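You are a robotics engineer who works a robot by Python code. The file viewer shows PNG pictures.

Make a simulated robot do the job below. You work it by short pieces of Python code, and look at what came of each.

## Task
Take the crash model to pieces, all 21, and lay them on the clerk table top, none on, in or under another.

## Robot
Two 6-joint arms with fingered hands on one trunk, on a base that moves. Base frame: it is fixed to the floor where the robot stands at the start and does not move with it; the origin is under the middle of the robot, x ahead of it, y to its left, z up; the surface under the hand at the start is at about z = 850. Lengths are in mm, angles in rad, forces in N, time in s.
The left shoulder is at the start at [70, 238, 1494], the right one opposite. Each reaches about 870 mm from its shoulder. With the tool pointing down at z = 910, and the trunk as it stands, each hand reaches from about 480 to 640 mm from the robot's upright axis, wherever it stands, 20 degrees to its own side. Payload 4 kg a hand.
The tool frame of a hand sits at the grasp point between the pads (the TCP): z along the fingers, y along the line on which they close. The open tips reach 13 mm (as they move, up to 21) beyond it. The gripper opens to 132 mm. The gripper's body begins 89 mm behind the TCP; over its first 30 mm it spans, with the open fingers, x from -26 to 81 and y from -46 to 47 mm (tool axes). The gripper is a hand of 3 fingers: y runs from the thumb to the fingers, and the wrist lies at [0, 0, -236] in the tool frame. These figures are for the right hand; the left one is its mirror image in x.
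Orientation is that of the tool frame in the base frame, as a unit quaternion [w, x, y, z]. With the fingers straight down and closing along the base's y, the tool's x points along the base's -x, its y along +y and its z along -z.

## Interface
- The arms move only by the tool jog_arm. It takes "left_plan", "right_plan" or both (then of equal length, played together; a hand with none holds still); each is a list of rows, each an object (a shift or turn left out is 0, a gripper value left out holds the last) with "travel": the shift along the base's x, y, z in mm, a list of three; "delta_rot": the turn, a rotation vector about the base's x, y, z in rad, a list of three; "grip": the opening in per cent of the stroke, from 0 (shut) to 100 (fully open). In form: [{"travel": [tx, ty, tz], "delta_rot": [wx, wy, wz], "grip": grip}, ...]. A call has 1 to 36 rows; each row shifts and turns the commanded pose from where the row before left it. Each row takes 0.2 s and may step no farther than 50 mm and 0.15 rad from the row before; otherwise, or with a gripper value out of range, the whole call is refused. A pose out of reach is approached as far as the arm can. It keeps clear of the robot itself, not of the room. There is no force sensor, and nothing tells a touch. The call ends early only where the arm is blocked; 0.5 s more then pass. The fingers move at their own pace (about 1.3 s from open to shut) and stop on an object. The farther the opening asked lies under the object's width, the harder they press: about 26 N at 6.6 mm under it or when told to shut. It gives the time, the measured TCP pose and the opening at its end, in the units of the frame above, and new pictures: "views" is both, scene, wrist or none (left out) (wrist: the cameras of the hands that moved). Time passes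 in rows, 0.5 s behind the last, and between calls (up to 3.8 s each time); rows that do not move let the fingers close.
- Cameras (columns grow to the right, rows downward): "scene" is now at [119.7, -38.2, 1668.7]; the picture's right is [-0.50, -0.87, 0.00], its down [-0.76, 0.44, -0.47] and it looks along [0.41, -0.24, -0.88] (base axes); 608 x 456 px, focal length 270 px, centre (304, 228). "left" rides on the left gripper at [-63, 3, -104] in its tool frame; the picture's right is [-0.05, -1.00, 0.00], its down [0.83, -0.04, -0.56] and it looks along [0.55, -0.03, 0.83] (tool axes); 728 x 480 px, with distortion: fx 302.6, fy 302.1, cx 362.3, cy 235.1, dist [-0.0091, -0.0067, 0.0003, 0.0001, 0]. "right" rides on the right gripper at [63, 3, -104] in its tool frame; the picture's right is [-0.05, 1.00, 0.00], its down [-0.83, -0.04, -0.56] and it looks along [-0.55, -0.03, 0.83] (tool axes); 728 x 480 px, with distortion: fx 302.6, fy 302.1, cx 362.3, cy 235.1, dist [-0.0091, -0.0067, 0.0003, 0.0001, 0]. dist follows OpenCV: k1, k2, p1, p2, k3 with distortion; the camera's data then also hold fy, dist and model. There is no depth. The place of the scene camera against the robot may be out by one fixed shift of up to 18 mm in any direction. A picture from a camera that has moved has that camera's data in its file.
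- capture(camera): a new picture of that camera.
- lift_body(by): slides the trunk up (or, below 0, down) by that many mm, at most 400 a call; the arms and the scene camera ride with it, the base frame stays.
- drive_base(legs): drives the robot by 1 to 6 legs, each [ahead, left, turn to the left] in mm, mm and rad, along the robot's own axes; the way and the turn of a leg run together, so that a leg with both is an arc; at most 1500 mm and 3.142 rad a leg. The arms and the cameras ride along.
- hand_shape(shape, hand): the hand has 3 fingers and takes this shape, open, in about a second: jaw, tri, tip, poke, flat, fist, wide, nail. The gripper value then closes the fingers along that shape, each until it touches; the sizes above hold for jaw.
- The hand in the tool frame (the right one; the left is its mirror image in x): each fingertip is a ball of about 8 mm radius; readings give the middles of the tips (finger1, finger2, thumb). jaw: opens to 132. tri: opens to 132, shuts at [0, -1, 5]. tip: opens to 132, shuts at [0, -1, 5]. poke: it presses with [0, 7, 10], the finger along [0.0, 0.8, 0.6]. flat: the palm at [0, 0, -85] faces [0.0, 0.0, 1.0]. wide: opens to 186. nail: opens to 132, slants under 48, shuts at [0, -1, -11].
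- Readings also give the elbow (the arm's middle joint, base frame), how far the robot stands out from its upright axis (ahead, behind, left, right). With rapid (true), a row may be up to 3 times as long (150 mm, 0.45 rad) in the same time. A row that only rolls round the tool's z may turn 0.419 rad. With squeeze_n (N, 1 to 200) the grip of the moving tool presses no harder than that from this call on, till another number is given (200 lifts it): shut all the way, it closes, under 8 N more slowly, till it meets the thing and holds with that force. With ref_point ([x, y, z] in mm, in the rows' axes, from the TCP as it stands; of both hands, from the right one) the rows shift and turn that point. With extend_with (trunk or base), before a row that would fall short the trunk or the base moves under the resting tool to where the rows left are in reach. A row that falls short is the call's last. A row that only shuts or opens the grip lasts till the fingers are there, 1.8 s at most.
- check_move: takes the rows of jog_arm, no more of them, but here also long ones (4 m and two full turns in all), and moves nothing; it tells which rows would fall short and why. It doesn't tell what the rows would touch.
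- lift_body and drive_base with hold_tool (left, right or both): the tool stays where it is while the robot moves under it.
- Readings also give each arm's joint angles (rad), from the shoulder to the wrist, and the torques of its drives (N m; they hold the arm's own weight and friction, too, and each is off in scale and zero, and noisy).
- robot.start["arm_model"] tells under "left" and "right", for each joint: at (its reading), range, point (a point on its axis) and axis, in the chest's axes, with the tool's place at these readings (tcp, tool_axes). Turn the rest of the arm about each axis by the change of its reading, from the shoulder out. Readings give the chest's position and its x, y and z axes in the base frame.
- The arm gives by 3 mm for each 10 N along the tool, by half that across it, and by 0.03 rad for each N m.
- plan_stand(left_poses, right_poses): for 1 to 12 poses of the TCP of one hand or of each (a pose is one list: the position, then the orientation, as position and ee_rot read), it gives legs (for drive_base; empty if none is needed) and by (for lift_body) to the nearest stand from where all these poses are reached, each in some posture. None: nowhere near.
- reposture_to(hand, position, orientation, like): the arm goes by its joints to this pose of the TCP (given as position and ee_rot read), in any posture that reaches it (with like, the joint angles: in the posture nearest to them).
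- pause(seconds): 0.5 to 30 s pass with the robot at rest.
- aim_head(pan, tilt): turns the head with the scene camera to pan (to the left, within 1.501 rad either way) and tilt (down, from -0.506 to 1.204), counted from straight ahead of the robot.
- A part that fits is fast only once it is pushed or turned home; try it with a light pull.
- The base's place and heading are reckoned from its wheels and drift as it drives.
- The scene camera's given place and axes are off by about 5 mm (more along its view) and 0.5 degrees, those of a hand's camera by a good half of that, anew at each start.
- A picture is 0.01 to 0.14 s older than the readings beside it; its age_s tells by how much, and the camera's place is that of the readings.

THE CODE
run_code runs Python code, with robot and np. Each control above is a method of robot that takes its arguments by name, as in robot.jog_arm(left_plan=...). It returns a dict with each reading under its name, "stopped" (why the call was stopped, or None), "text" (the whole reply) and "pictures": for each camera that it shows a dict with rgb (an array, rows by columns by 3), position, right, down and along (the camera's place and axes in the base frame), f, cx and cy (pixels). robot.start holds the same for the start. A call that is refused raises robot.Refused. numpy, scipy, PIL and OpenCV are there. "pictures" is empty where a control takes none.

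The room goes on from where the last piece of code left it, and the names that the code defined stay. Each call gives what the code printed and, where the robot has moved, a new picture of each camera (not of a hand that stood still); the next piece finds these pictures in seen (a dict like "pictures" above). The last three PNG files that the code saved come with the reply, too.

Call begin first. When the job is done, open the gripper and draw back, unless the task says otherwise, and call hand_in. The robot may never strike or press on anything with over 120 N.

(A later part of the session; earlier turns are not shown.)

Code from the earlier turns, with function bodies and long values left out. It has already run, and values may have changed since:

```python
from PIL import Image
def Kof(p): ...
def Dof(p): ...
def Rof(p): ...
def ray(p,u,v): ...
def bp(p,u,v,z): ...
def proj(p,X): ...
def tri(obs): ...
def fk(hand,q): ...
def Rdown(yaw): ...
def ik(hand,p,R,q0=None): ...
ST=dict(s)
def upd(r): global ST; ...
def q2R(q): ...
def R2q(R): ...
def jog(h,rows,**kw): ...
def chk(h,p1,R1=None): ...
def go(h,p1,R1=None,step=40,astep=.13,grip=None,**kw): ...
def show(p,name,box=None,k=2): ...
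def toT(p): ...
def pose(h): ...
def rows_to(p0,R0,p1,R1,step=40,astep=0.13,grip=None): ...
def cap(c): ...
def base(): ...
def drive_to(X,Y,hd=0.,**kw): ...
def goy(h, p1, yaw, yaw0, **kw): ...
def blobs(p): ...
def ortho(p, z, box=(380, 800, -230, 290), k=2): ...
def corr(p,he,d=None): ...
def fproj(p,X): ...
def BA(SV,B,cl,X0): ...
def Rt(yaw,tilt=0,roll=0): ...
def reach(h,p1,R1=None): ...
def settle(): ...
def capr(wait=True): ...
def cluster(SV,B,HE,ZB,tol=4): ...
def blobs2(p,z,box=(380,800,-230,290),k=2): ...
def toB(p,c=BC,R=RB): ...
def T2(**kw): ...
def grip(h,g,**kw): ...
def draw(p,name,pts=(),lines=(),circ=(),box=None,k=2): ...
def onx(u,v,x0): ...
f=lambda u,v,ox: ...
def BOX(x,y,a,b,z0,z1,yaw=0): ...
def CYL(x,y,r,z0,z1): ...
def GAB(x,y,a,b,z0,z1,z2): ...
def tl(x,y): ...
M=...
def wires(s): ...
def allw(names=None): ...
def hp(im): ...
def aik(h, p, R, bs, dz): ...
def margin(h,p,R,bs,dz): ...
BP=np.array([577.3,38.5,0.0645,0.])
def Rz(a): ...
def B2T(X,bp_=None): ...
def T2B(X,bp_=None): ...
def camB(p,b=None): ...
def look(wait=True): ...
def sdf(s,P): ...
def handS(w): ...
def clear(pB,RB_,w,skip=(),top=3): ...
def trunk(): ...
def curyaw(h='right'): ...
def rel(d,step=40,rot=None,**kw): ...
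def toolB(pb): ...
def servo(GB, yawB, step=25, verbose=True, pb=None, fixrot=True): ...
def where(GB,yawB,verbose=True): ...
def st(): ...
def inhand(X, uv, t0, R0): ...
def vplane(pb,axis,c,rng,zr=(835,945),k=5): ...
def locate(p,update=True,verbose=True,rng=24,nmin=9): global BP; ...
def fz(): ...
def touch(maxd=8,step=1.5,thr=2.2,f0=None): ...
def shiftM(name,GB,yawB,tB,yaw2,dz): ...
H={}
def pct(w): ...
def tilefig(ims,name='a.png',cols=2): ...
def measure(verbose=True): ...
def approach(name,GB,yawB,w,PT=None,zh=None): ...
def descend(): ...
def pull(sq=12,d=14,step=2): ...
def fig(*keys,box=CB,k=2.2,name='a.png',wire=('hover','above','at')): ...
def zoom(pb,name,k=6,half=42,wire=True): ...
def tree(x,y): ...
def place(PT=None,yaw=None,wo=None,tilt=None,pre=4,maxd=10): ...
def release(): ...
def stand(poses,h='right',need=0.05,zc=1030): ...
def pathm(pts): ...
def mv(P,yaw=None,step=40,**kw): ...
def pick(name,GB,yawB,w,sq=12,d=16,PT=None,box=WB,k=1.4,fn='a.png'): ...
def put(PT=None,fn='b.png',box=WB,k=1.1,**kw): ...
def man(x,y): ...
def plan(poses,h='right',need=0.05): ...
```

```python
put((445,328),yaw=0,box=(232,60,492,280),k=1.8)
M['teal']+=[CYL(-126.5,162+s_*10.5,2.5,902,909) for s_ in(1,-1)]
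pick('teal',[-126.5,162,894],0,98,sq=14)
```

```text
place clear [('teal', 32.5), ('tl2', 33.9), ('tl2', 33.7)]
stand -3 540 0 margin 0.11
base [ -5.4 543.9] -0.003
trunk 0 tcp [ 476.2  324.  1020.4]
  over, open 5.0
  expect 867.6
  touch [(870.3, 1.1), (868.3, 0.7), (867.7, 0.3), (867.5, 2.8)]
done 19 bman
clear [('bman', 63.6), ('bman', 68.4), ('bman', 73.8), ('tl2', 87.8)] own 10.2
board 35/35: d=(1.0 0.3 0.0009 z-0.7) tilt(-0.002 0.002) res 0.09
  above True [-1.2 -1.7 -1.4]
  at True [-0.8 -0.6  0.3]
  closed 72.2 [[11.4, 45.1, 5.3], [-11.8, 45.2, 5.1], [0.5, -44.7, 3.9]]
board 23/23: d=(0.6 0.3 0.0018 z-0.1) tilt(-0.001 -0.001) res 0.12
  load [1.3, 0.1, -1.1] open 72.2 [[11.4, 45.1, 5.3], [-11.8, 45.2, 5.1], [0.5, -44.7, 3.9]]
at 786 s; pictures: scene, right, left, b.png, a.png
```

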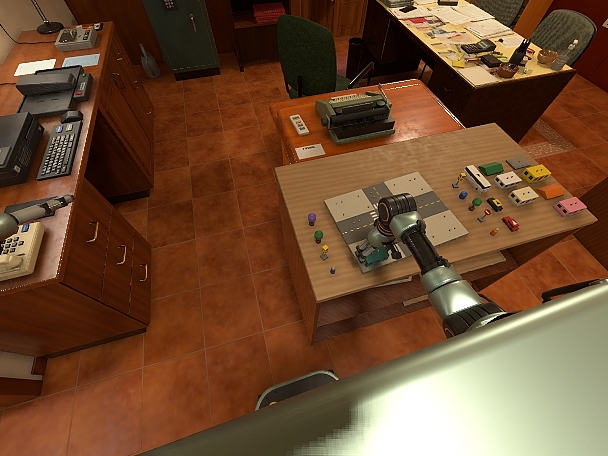

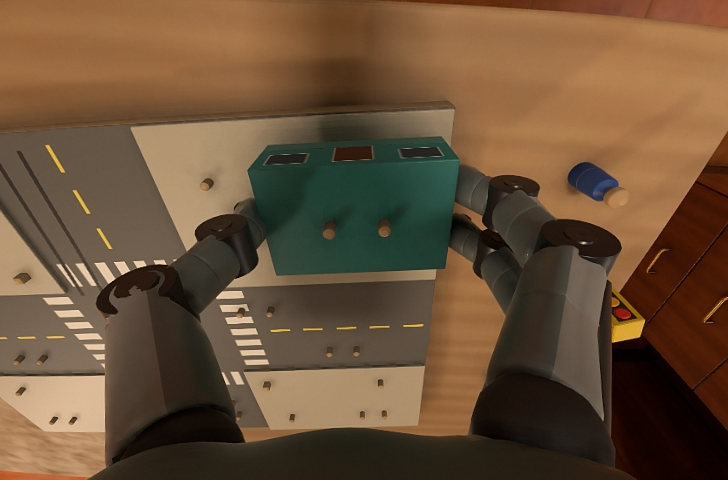

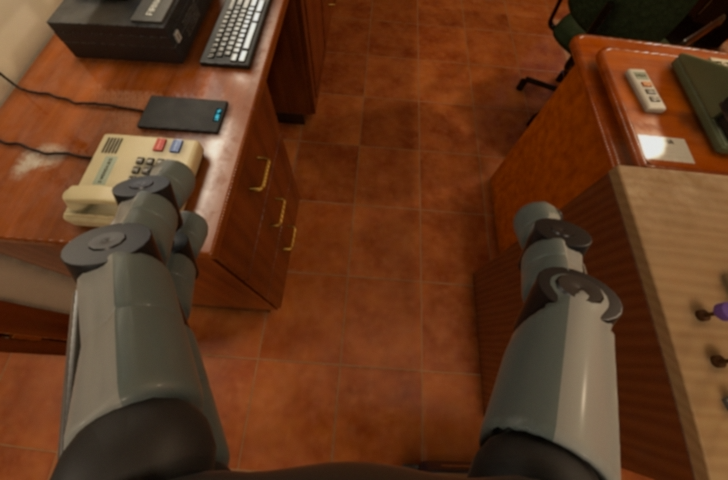

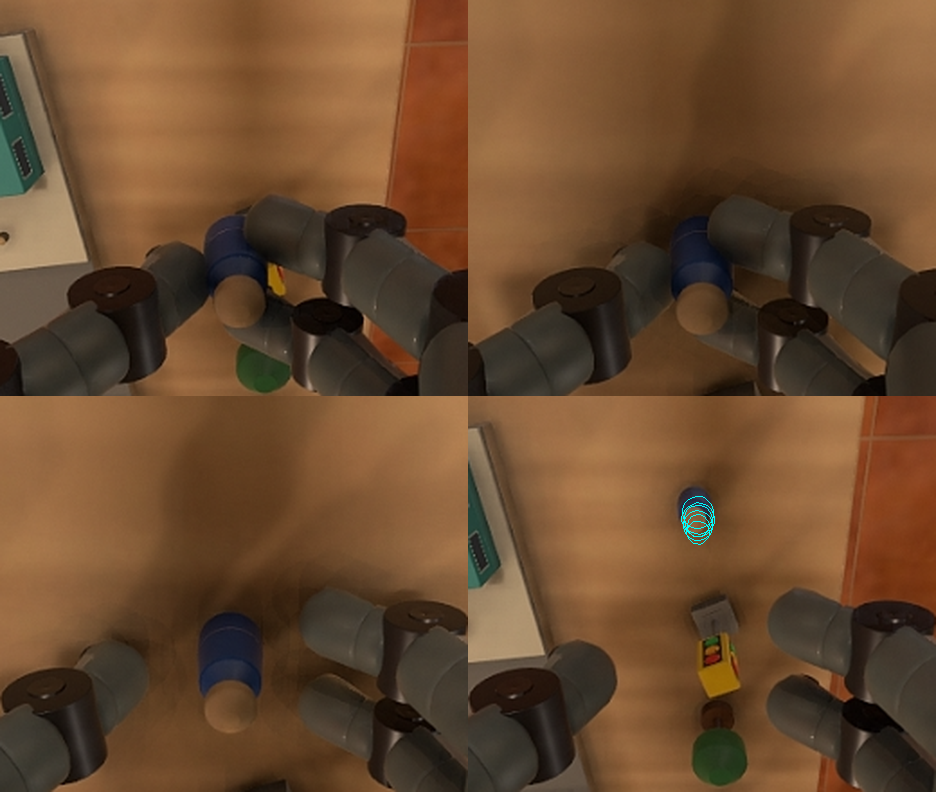

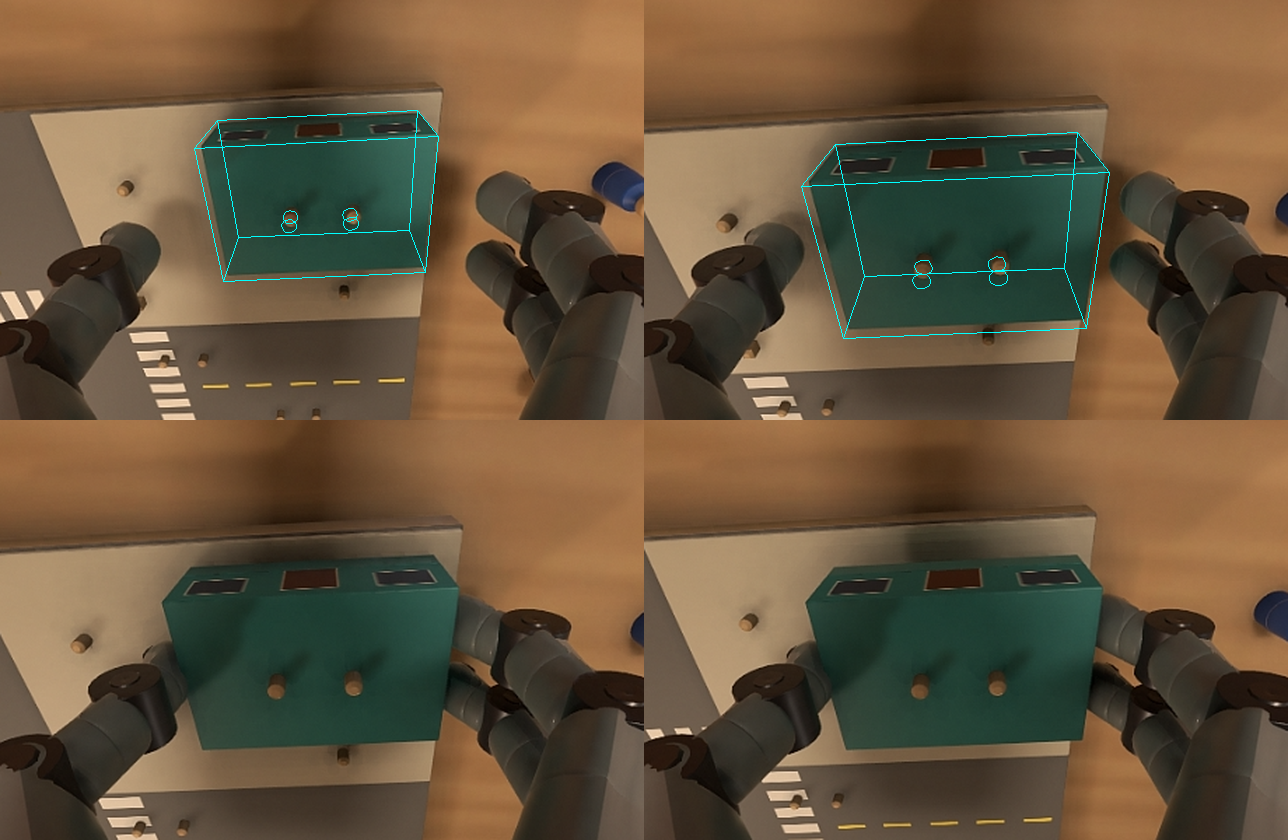

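```python
put((420,-478),yaw=0,wo=96)
FV=[]
def snap(P,yaw):
    stand([(np.array(P,float),Rt(0))],zc=1030); mv(P,yaw); p=look(); FV.append(p); return p
upd(robot.hand_shape(shape='wide',hand='right'))
p=snap([470,-440,1070],0); show(p,'a.png',None,2)
```

```text
place clear [('pink', 19.3), ('pink', 26.1), ('pink', 35.3)]
stand 20 120 -20 margin 0.12
base [ 22.2 119.8] 0.002
trunk -18 tcp [ 501.4 -215.7 1019.5]
locate: too few 3
  over, open 72.0
  expect 876.3
  touch [(882.0, 0.6), (879.1, -0.1), (878.3, -0.2), (876.6, 0.1), (875.3, 0.9), (875.1, 3.6)]
done 20 teal
at 811 s; pictures: scene, right, left, b.png, a.png
```

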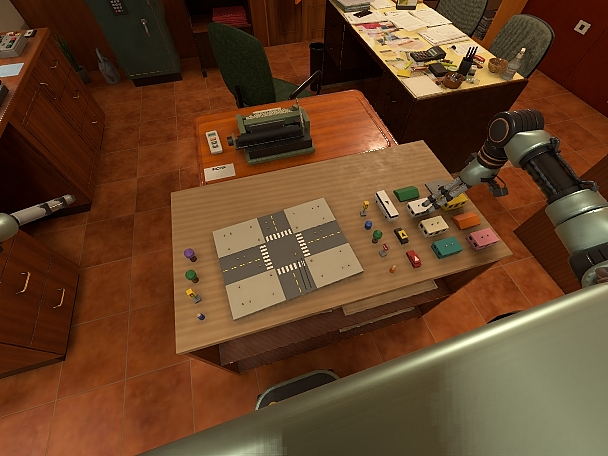

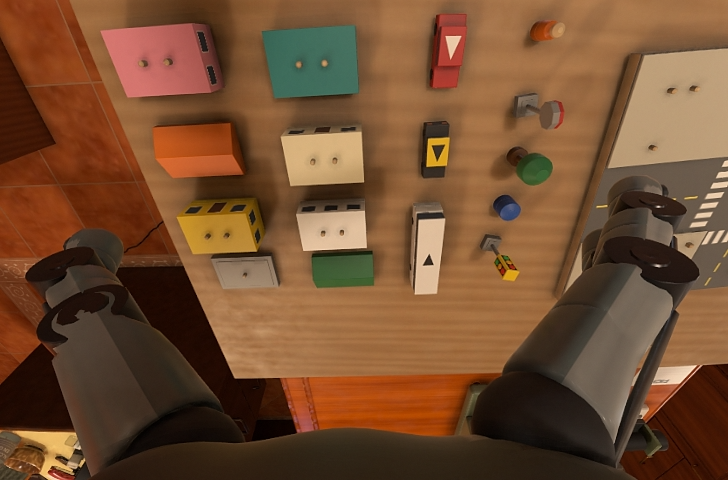

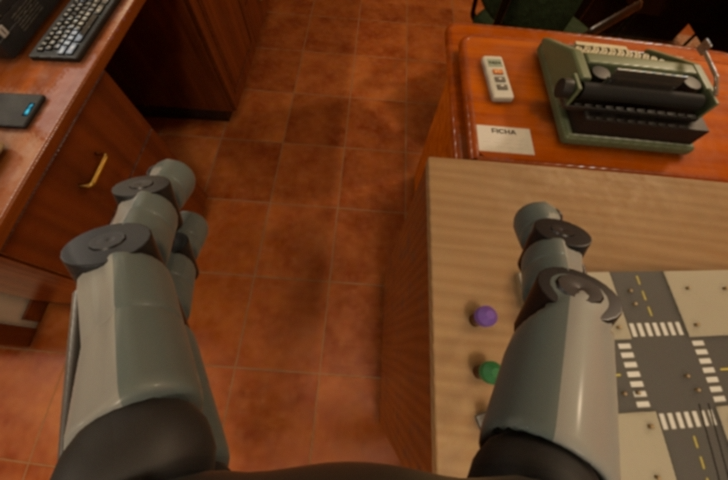

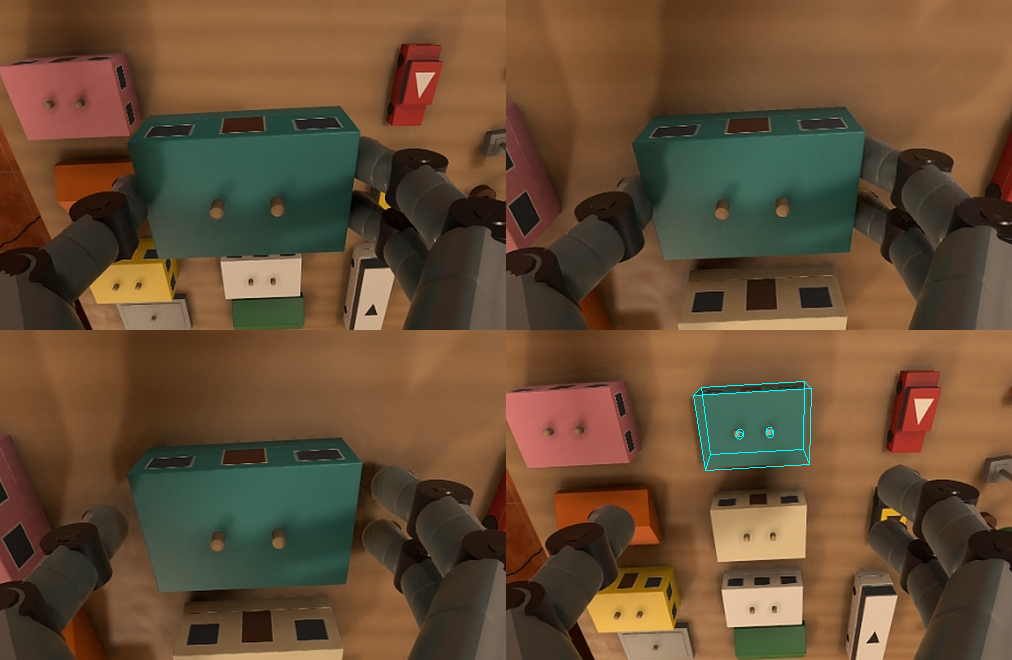

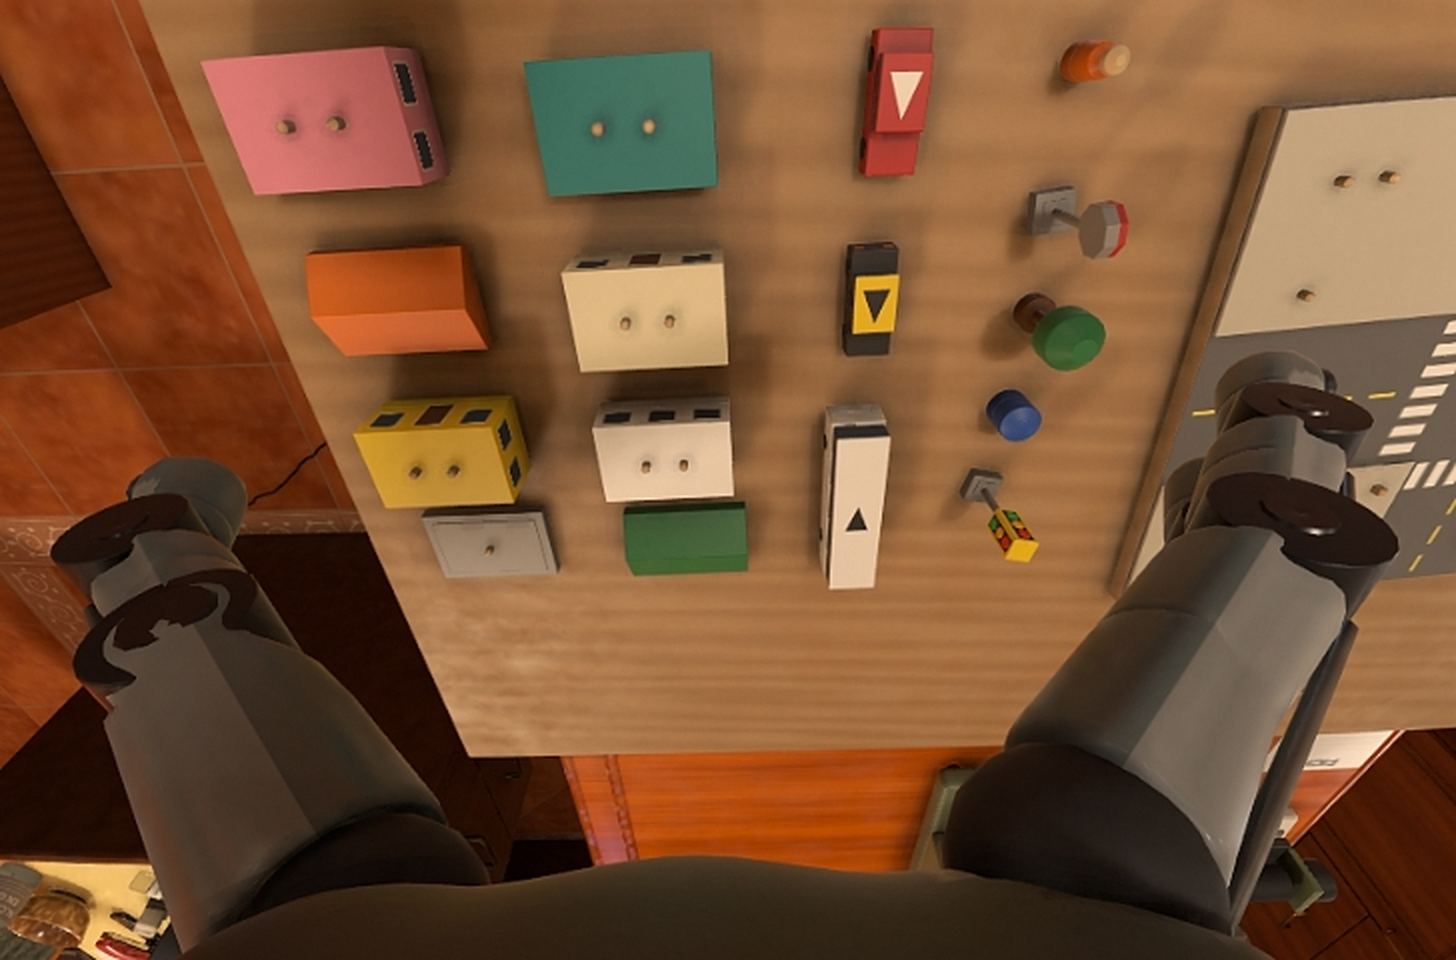

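```python
p=snap([520,40,1075],0); pb=locate(p); show(p,'a.png',None,2)
print('board pose now',BP[:2],round(BP[2],4),'at the start [577.3 38.5] 0.0645')
p=snap([500,230,1060],0); show(p,'b.png',None,2)
```

```text
stand 0 440 0 margin 0.12
base [ -0.6 433.2] -0.004
trunk -1 tcp [ 479.3 -129.5 1031.3]
board 41/41: d=(-1.7 -4.9 -0.0019 z-0.6) tilt(-0.002 0.001) res 0.06
board pose now [570.9  36.2] 0.0587 at the start [577.3 38.5] 0.0645
stand -1 540 0 margin 0.05
base [  3.1 543.9] -0.004
trunk -2 tcp [ 518.   145.3 1031.1]
at 822 s; pictures: scene, right, left, a.png, b.png
```

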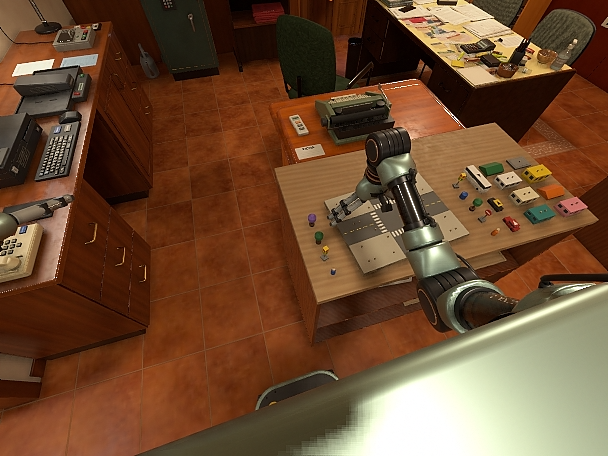

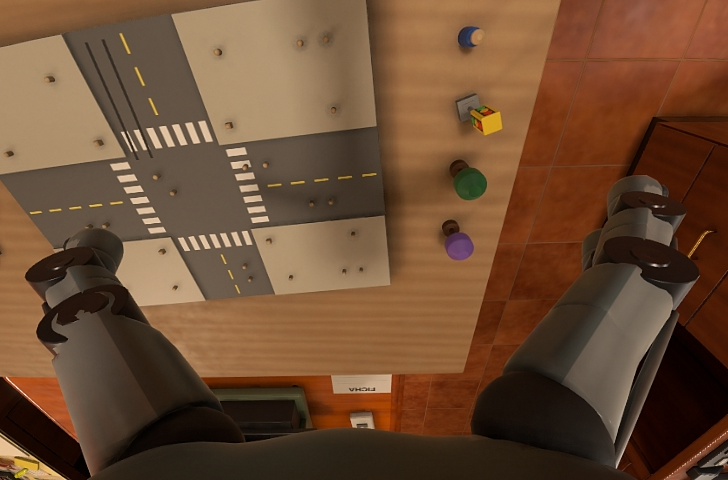

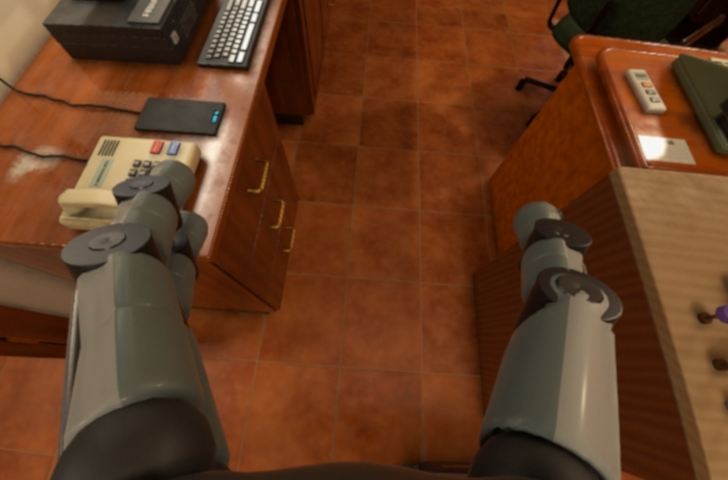

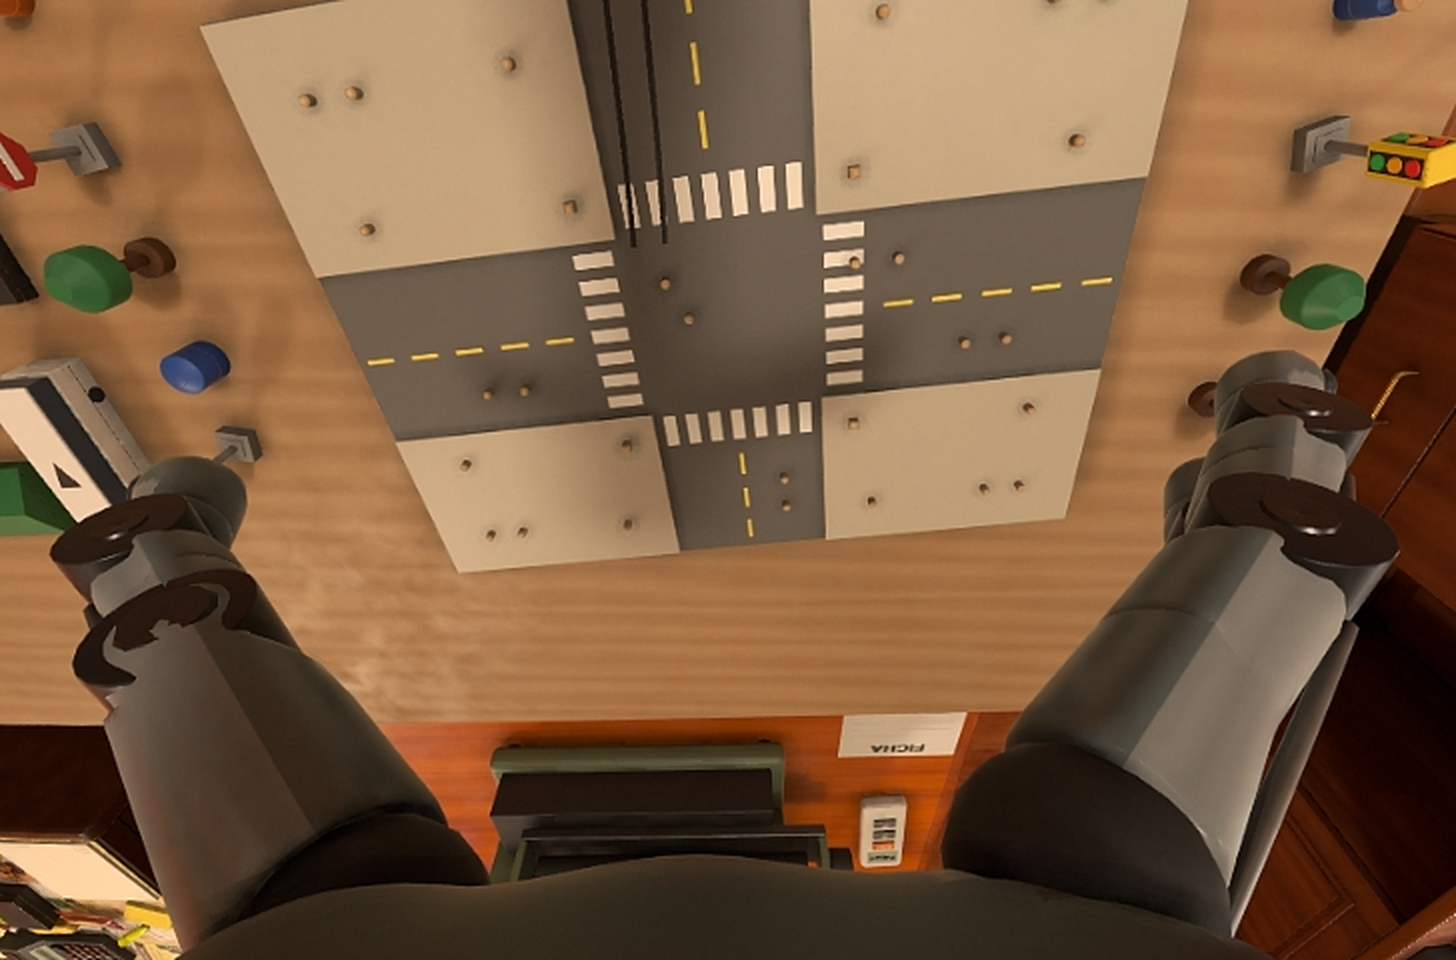

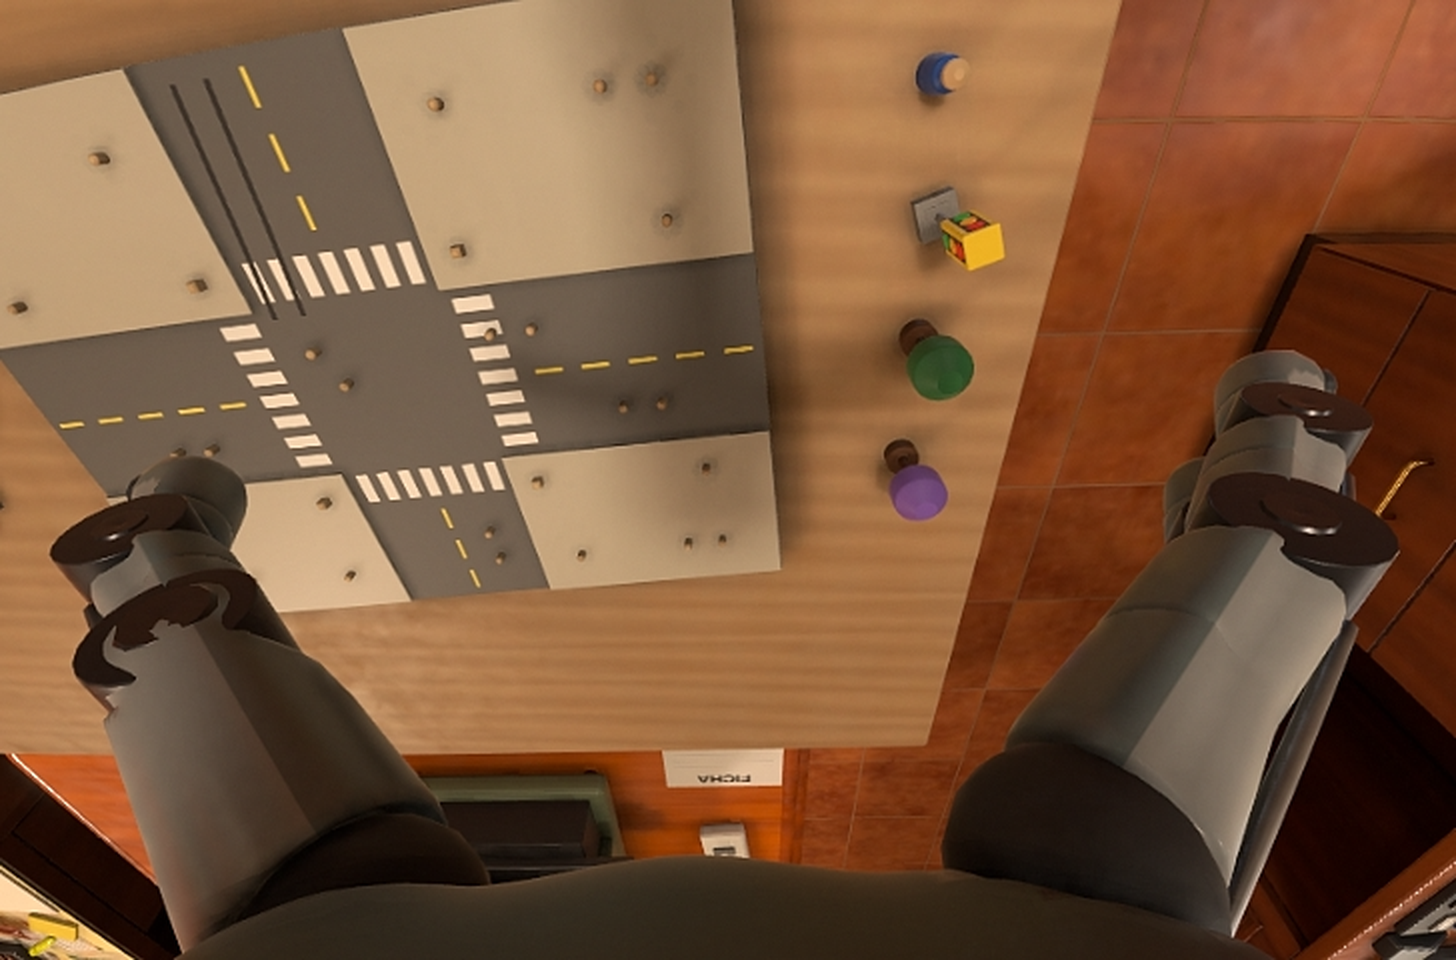

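```python
upd(robot.hand_shape(shape='jaw',hand='right'))
b=base(); mv([b[0]+500,b[1]-420,1085],0,grip=100)
drive_to(-170,0)
r=upd(robot.aim_head(pan=-0.15,tilt=0.85)); upd(robot.pause(seconds=2))
sc=cap('scene'); show(sc,'a.png',(110,150,520,370),4)
print(pose('right')[0],pose('left')[0],ST['right_opening'],ST['left_opening'])
```

```text
base [-171.9   -4.8] -0.002
[ 331.7 -422.7 1081.7] [ 428.   403.4 1252.1] 131.4 131.9
at 832 s; pictures: scene, right, left, a.png
```

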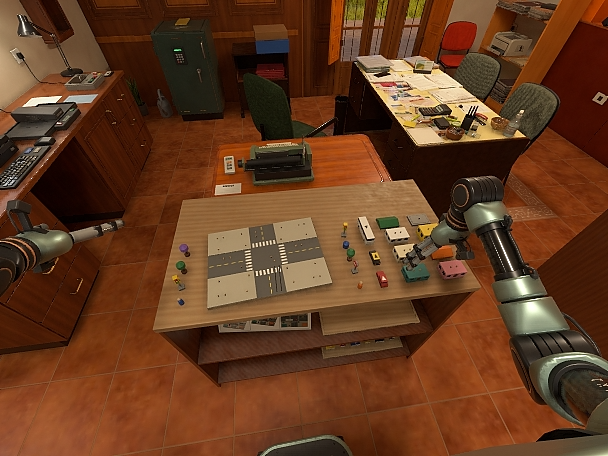

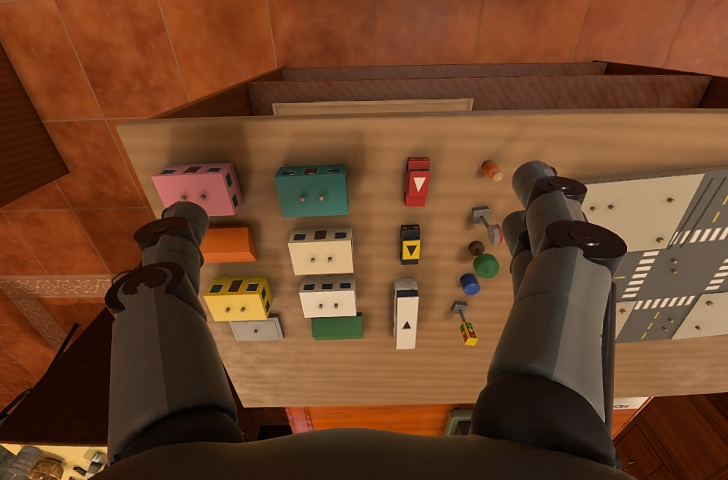

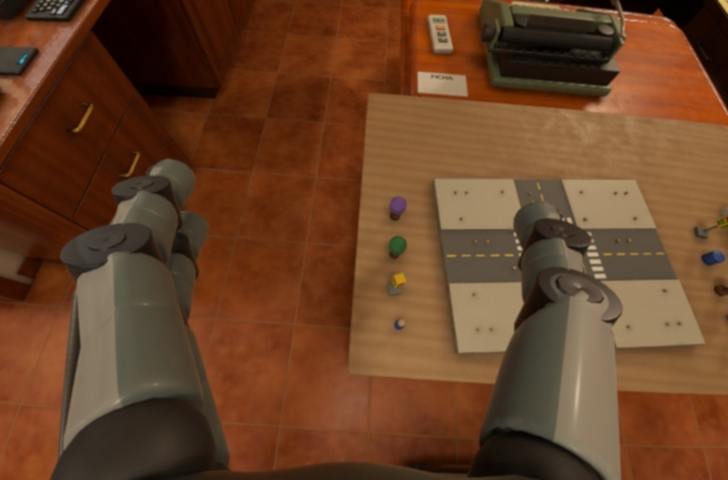

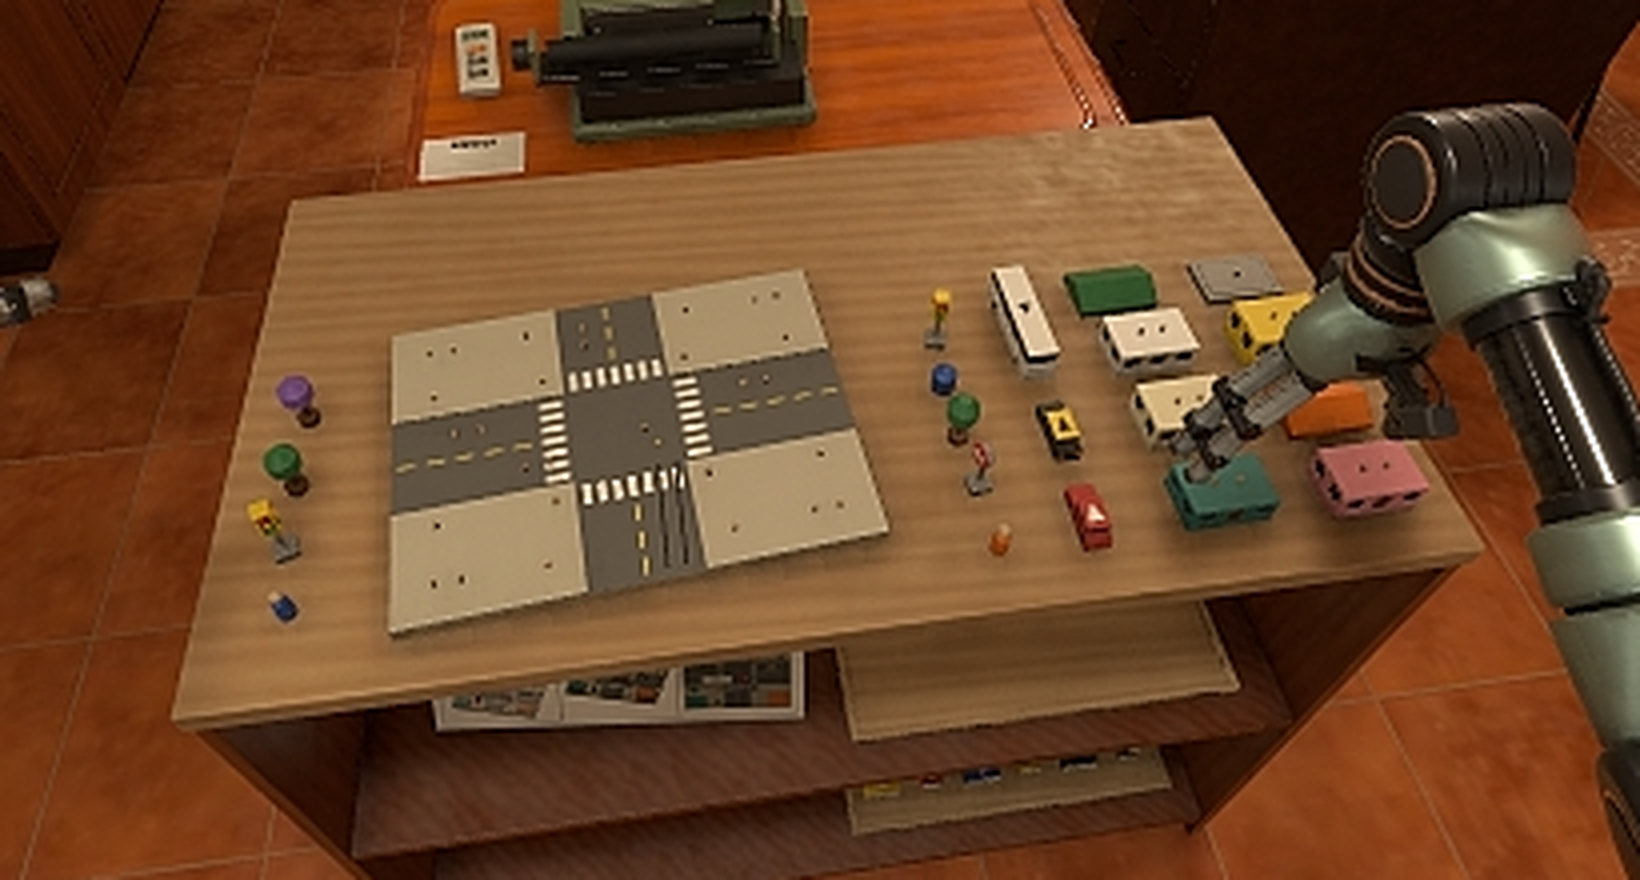

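```python
drive_to(-290,430)
print(pose('right')[0],pose('left')[0],ST['stands out'])
upd(robot.hand_shape(shape='wide',hand='right'))
upd(robot.lift_body(by=-280))
P=[235,90,790]
if reach('right',P,Rt(0,-0.3)): go('right',P,Rt(0,-0.3))
p=look(); show(p,'a.png',None,2); print(pose('right')[0])
```

```text
base [-289.   433.2] -0.008
[ 214.4    7.6 1081.6] [ 314.   833.9 1252.6] [620.0, 267.0, 579.0, 506.0]
go err [0.4 3.4 1.9] 0.002
[234.7  86.5 788. ]
at 842 s; pictures: scene, right, left, a.png
```

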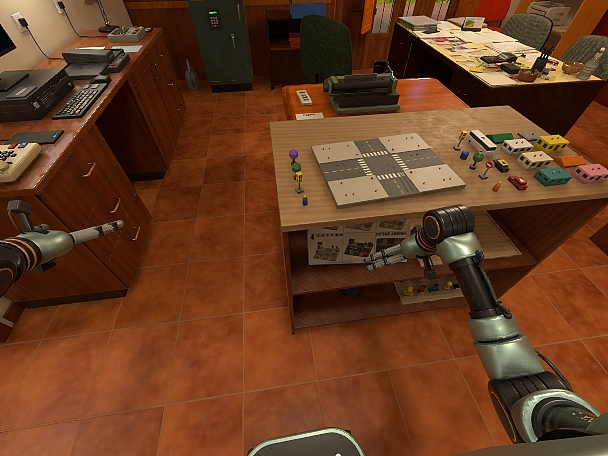

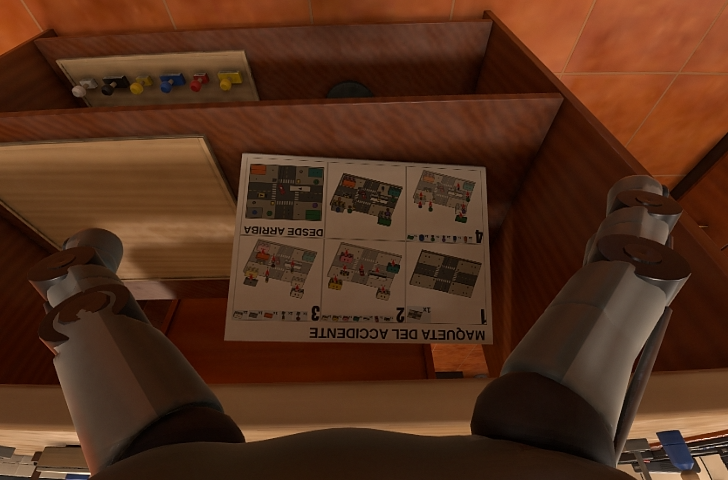

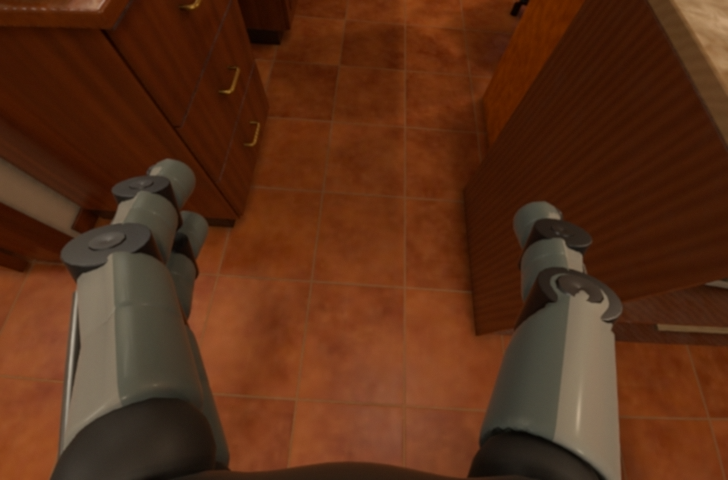

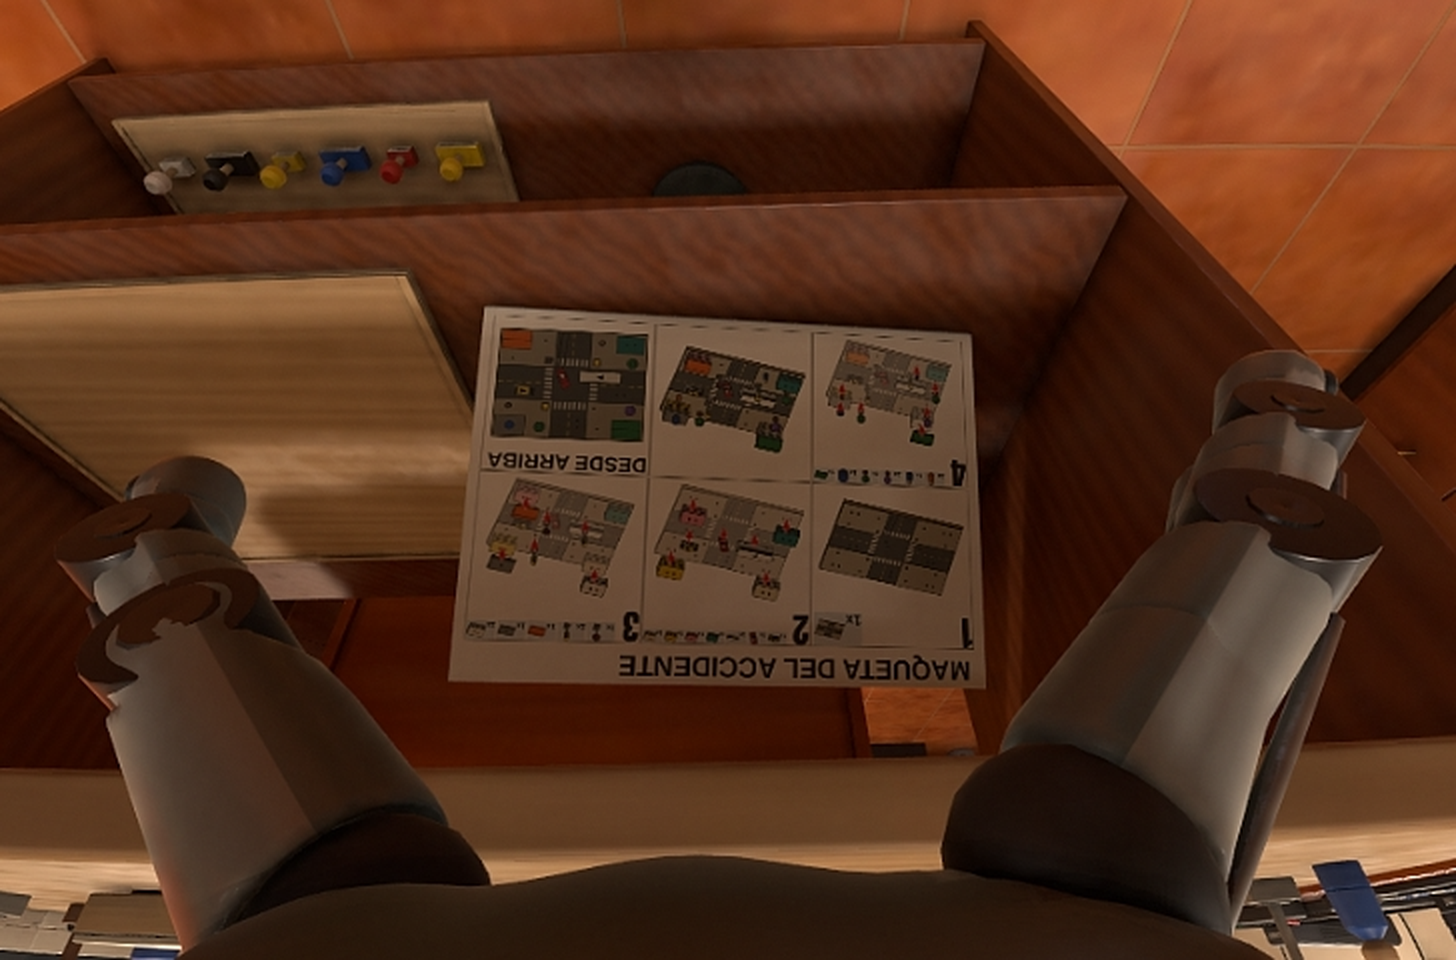

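```python
Image.fromarray(p['rgb']).crop((220,145,500,350)).rotate(180).resize((1400,1025),Image.LANCZOS).point(lambda v:min(255,int(v*1.8))).save('b.png')
upd(robot.lift_body(by=float(min(280,-trunk()))))
upd(robot.hand_shape(shape='jaw',hand='right'))
r=upd(robot.aim_head(pan=-0.55,tilt=0.75)); upd(robot.pause(seconds=1))
sc=cap('scene'); show(sc,'a.png',(120,150,500,370),4)
print(pose('right')[0],pose('left')[0],ST['right_opening'],ST['left_opening'])
```

```text
[ 234.5   86.7 1067.3] [ 311.7  838.2 1251.7] 131.9 131.9
at 849 s; pictures: scene, right, left, b.png, a.png
```

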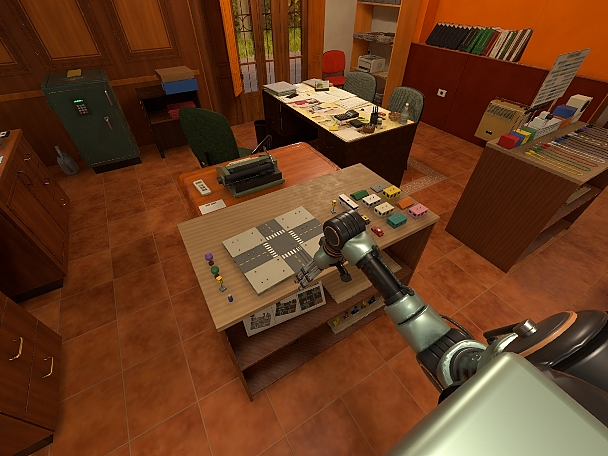

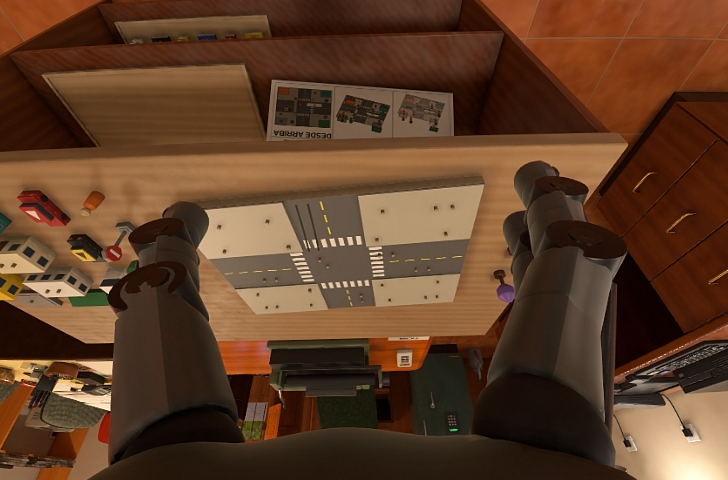

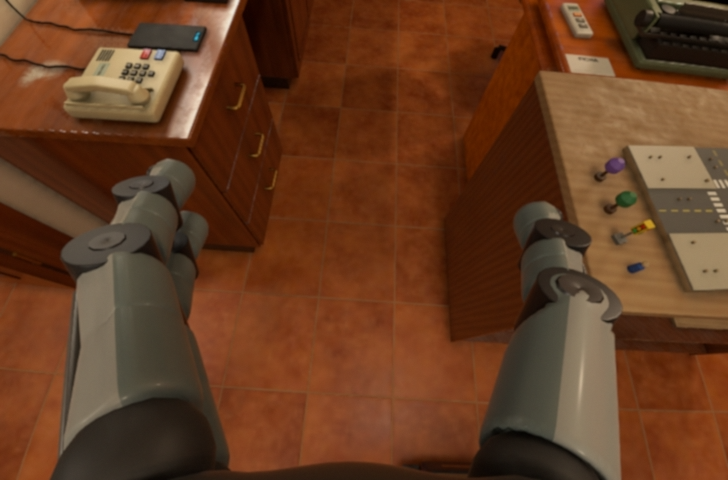

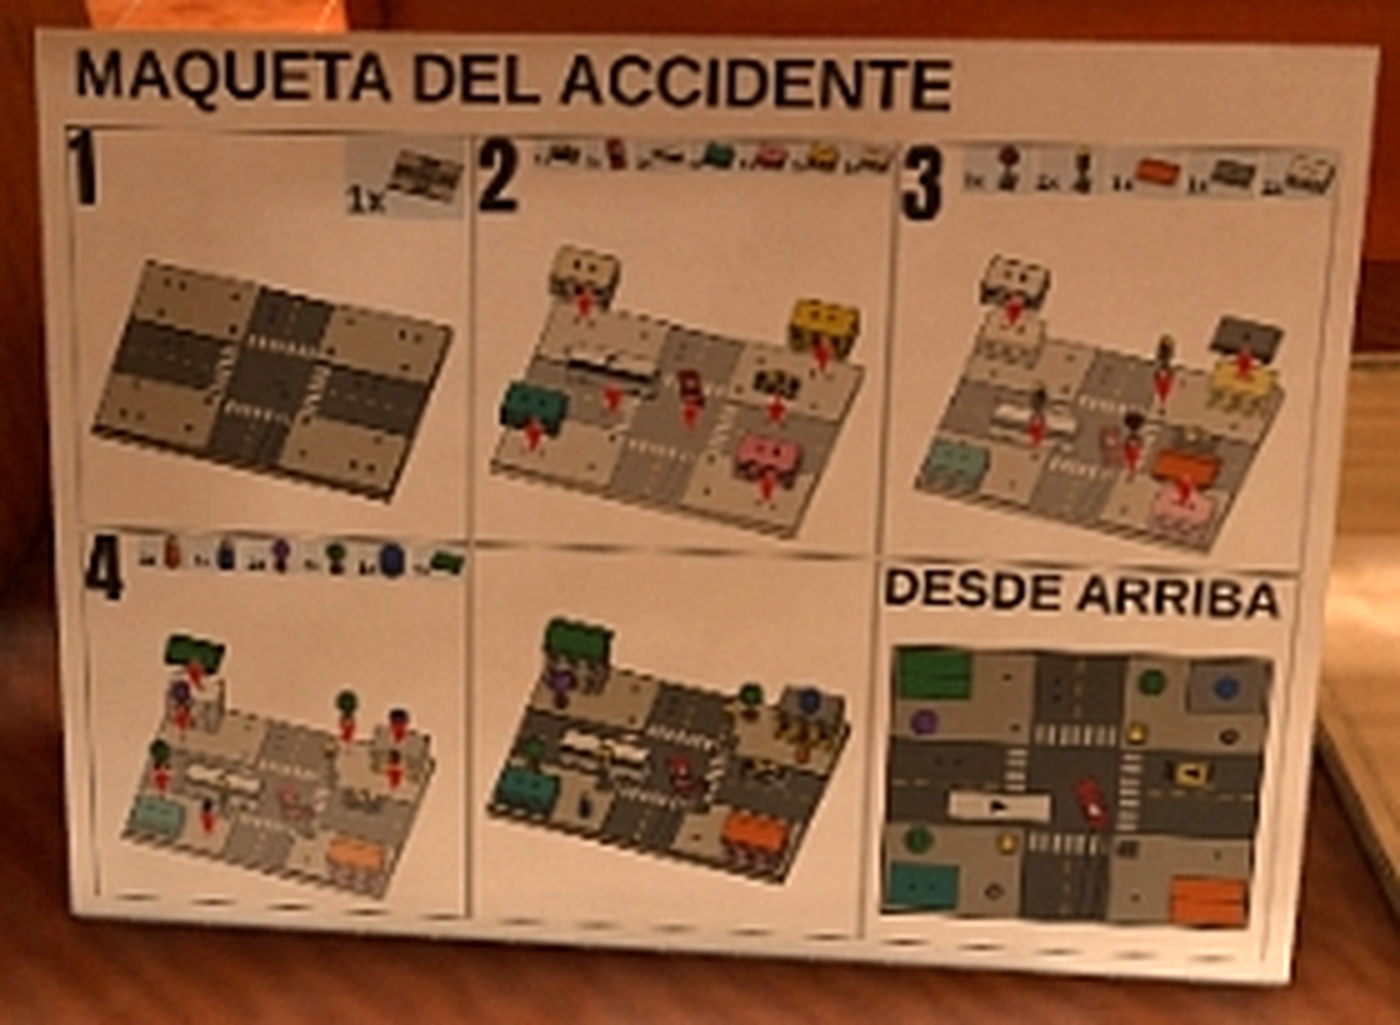

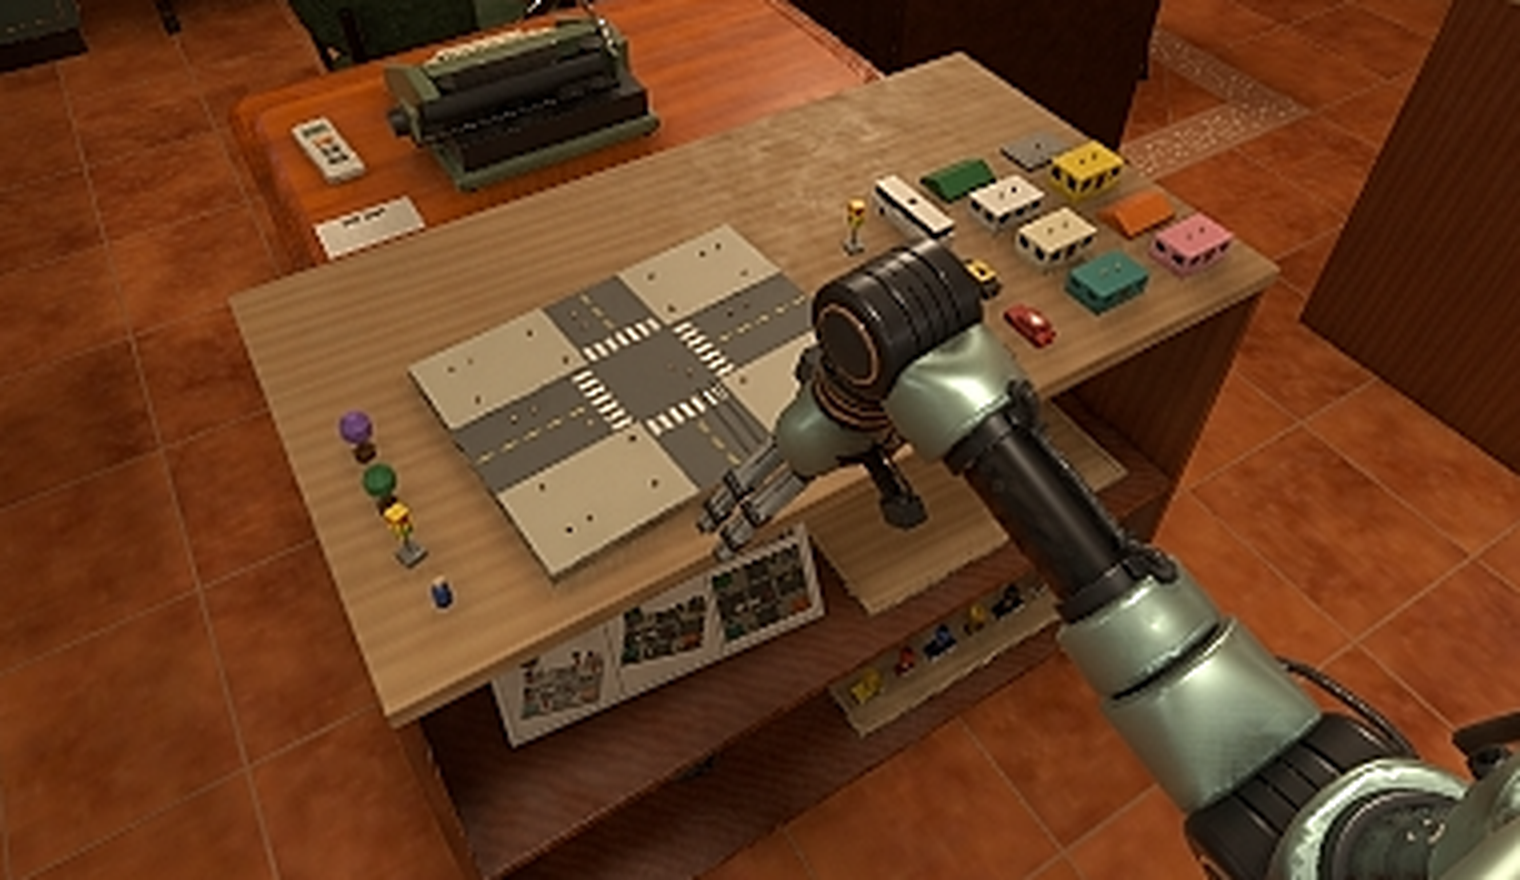

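Request:
hand_in()

```text
Handed in.
```

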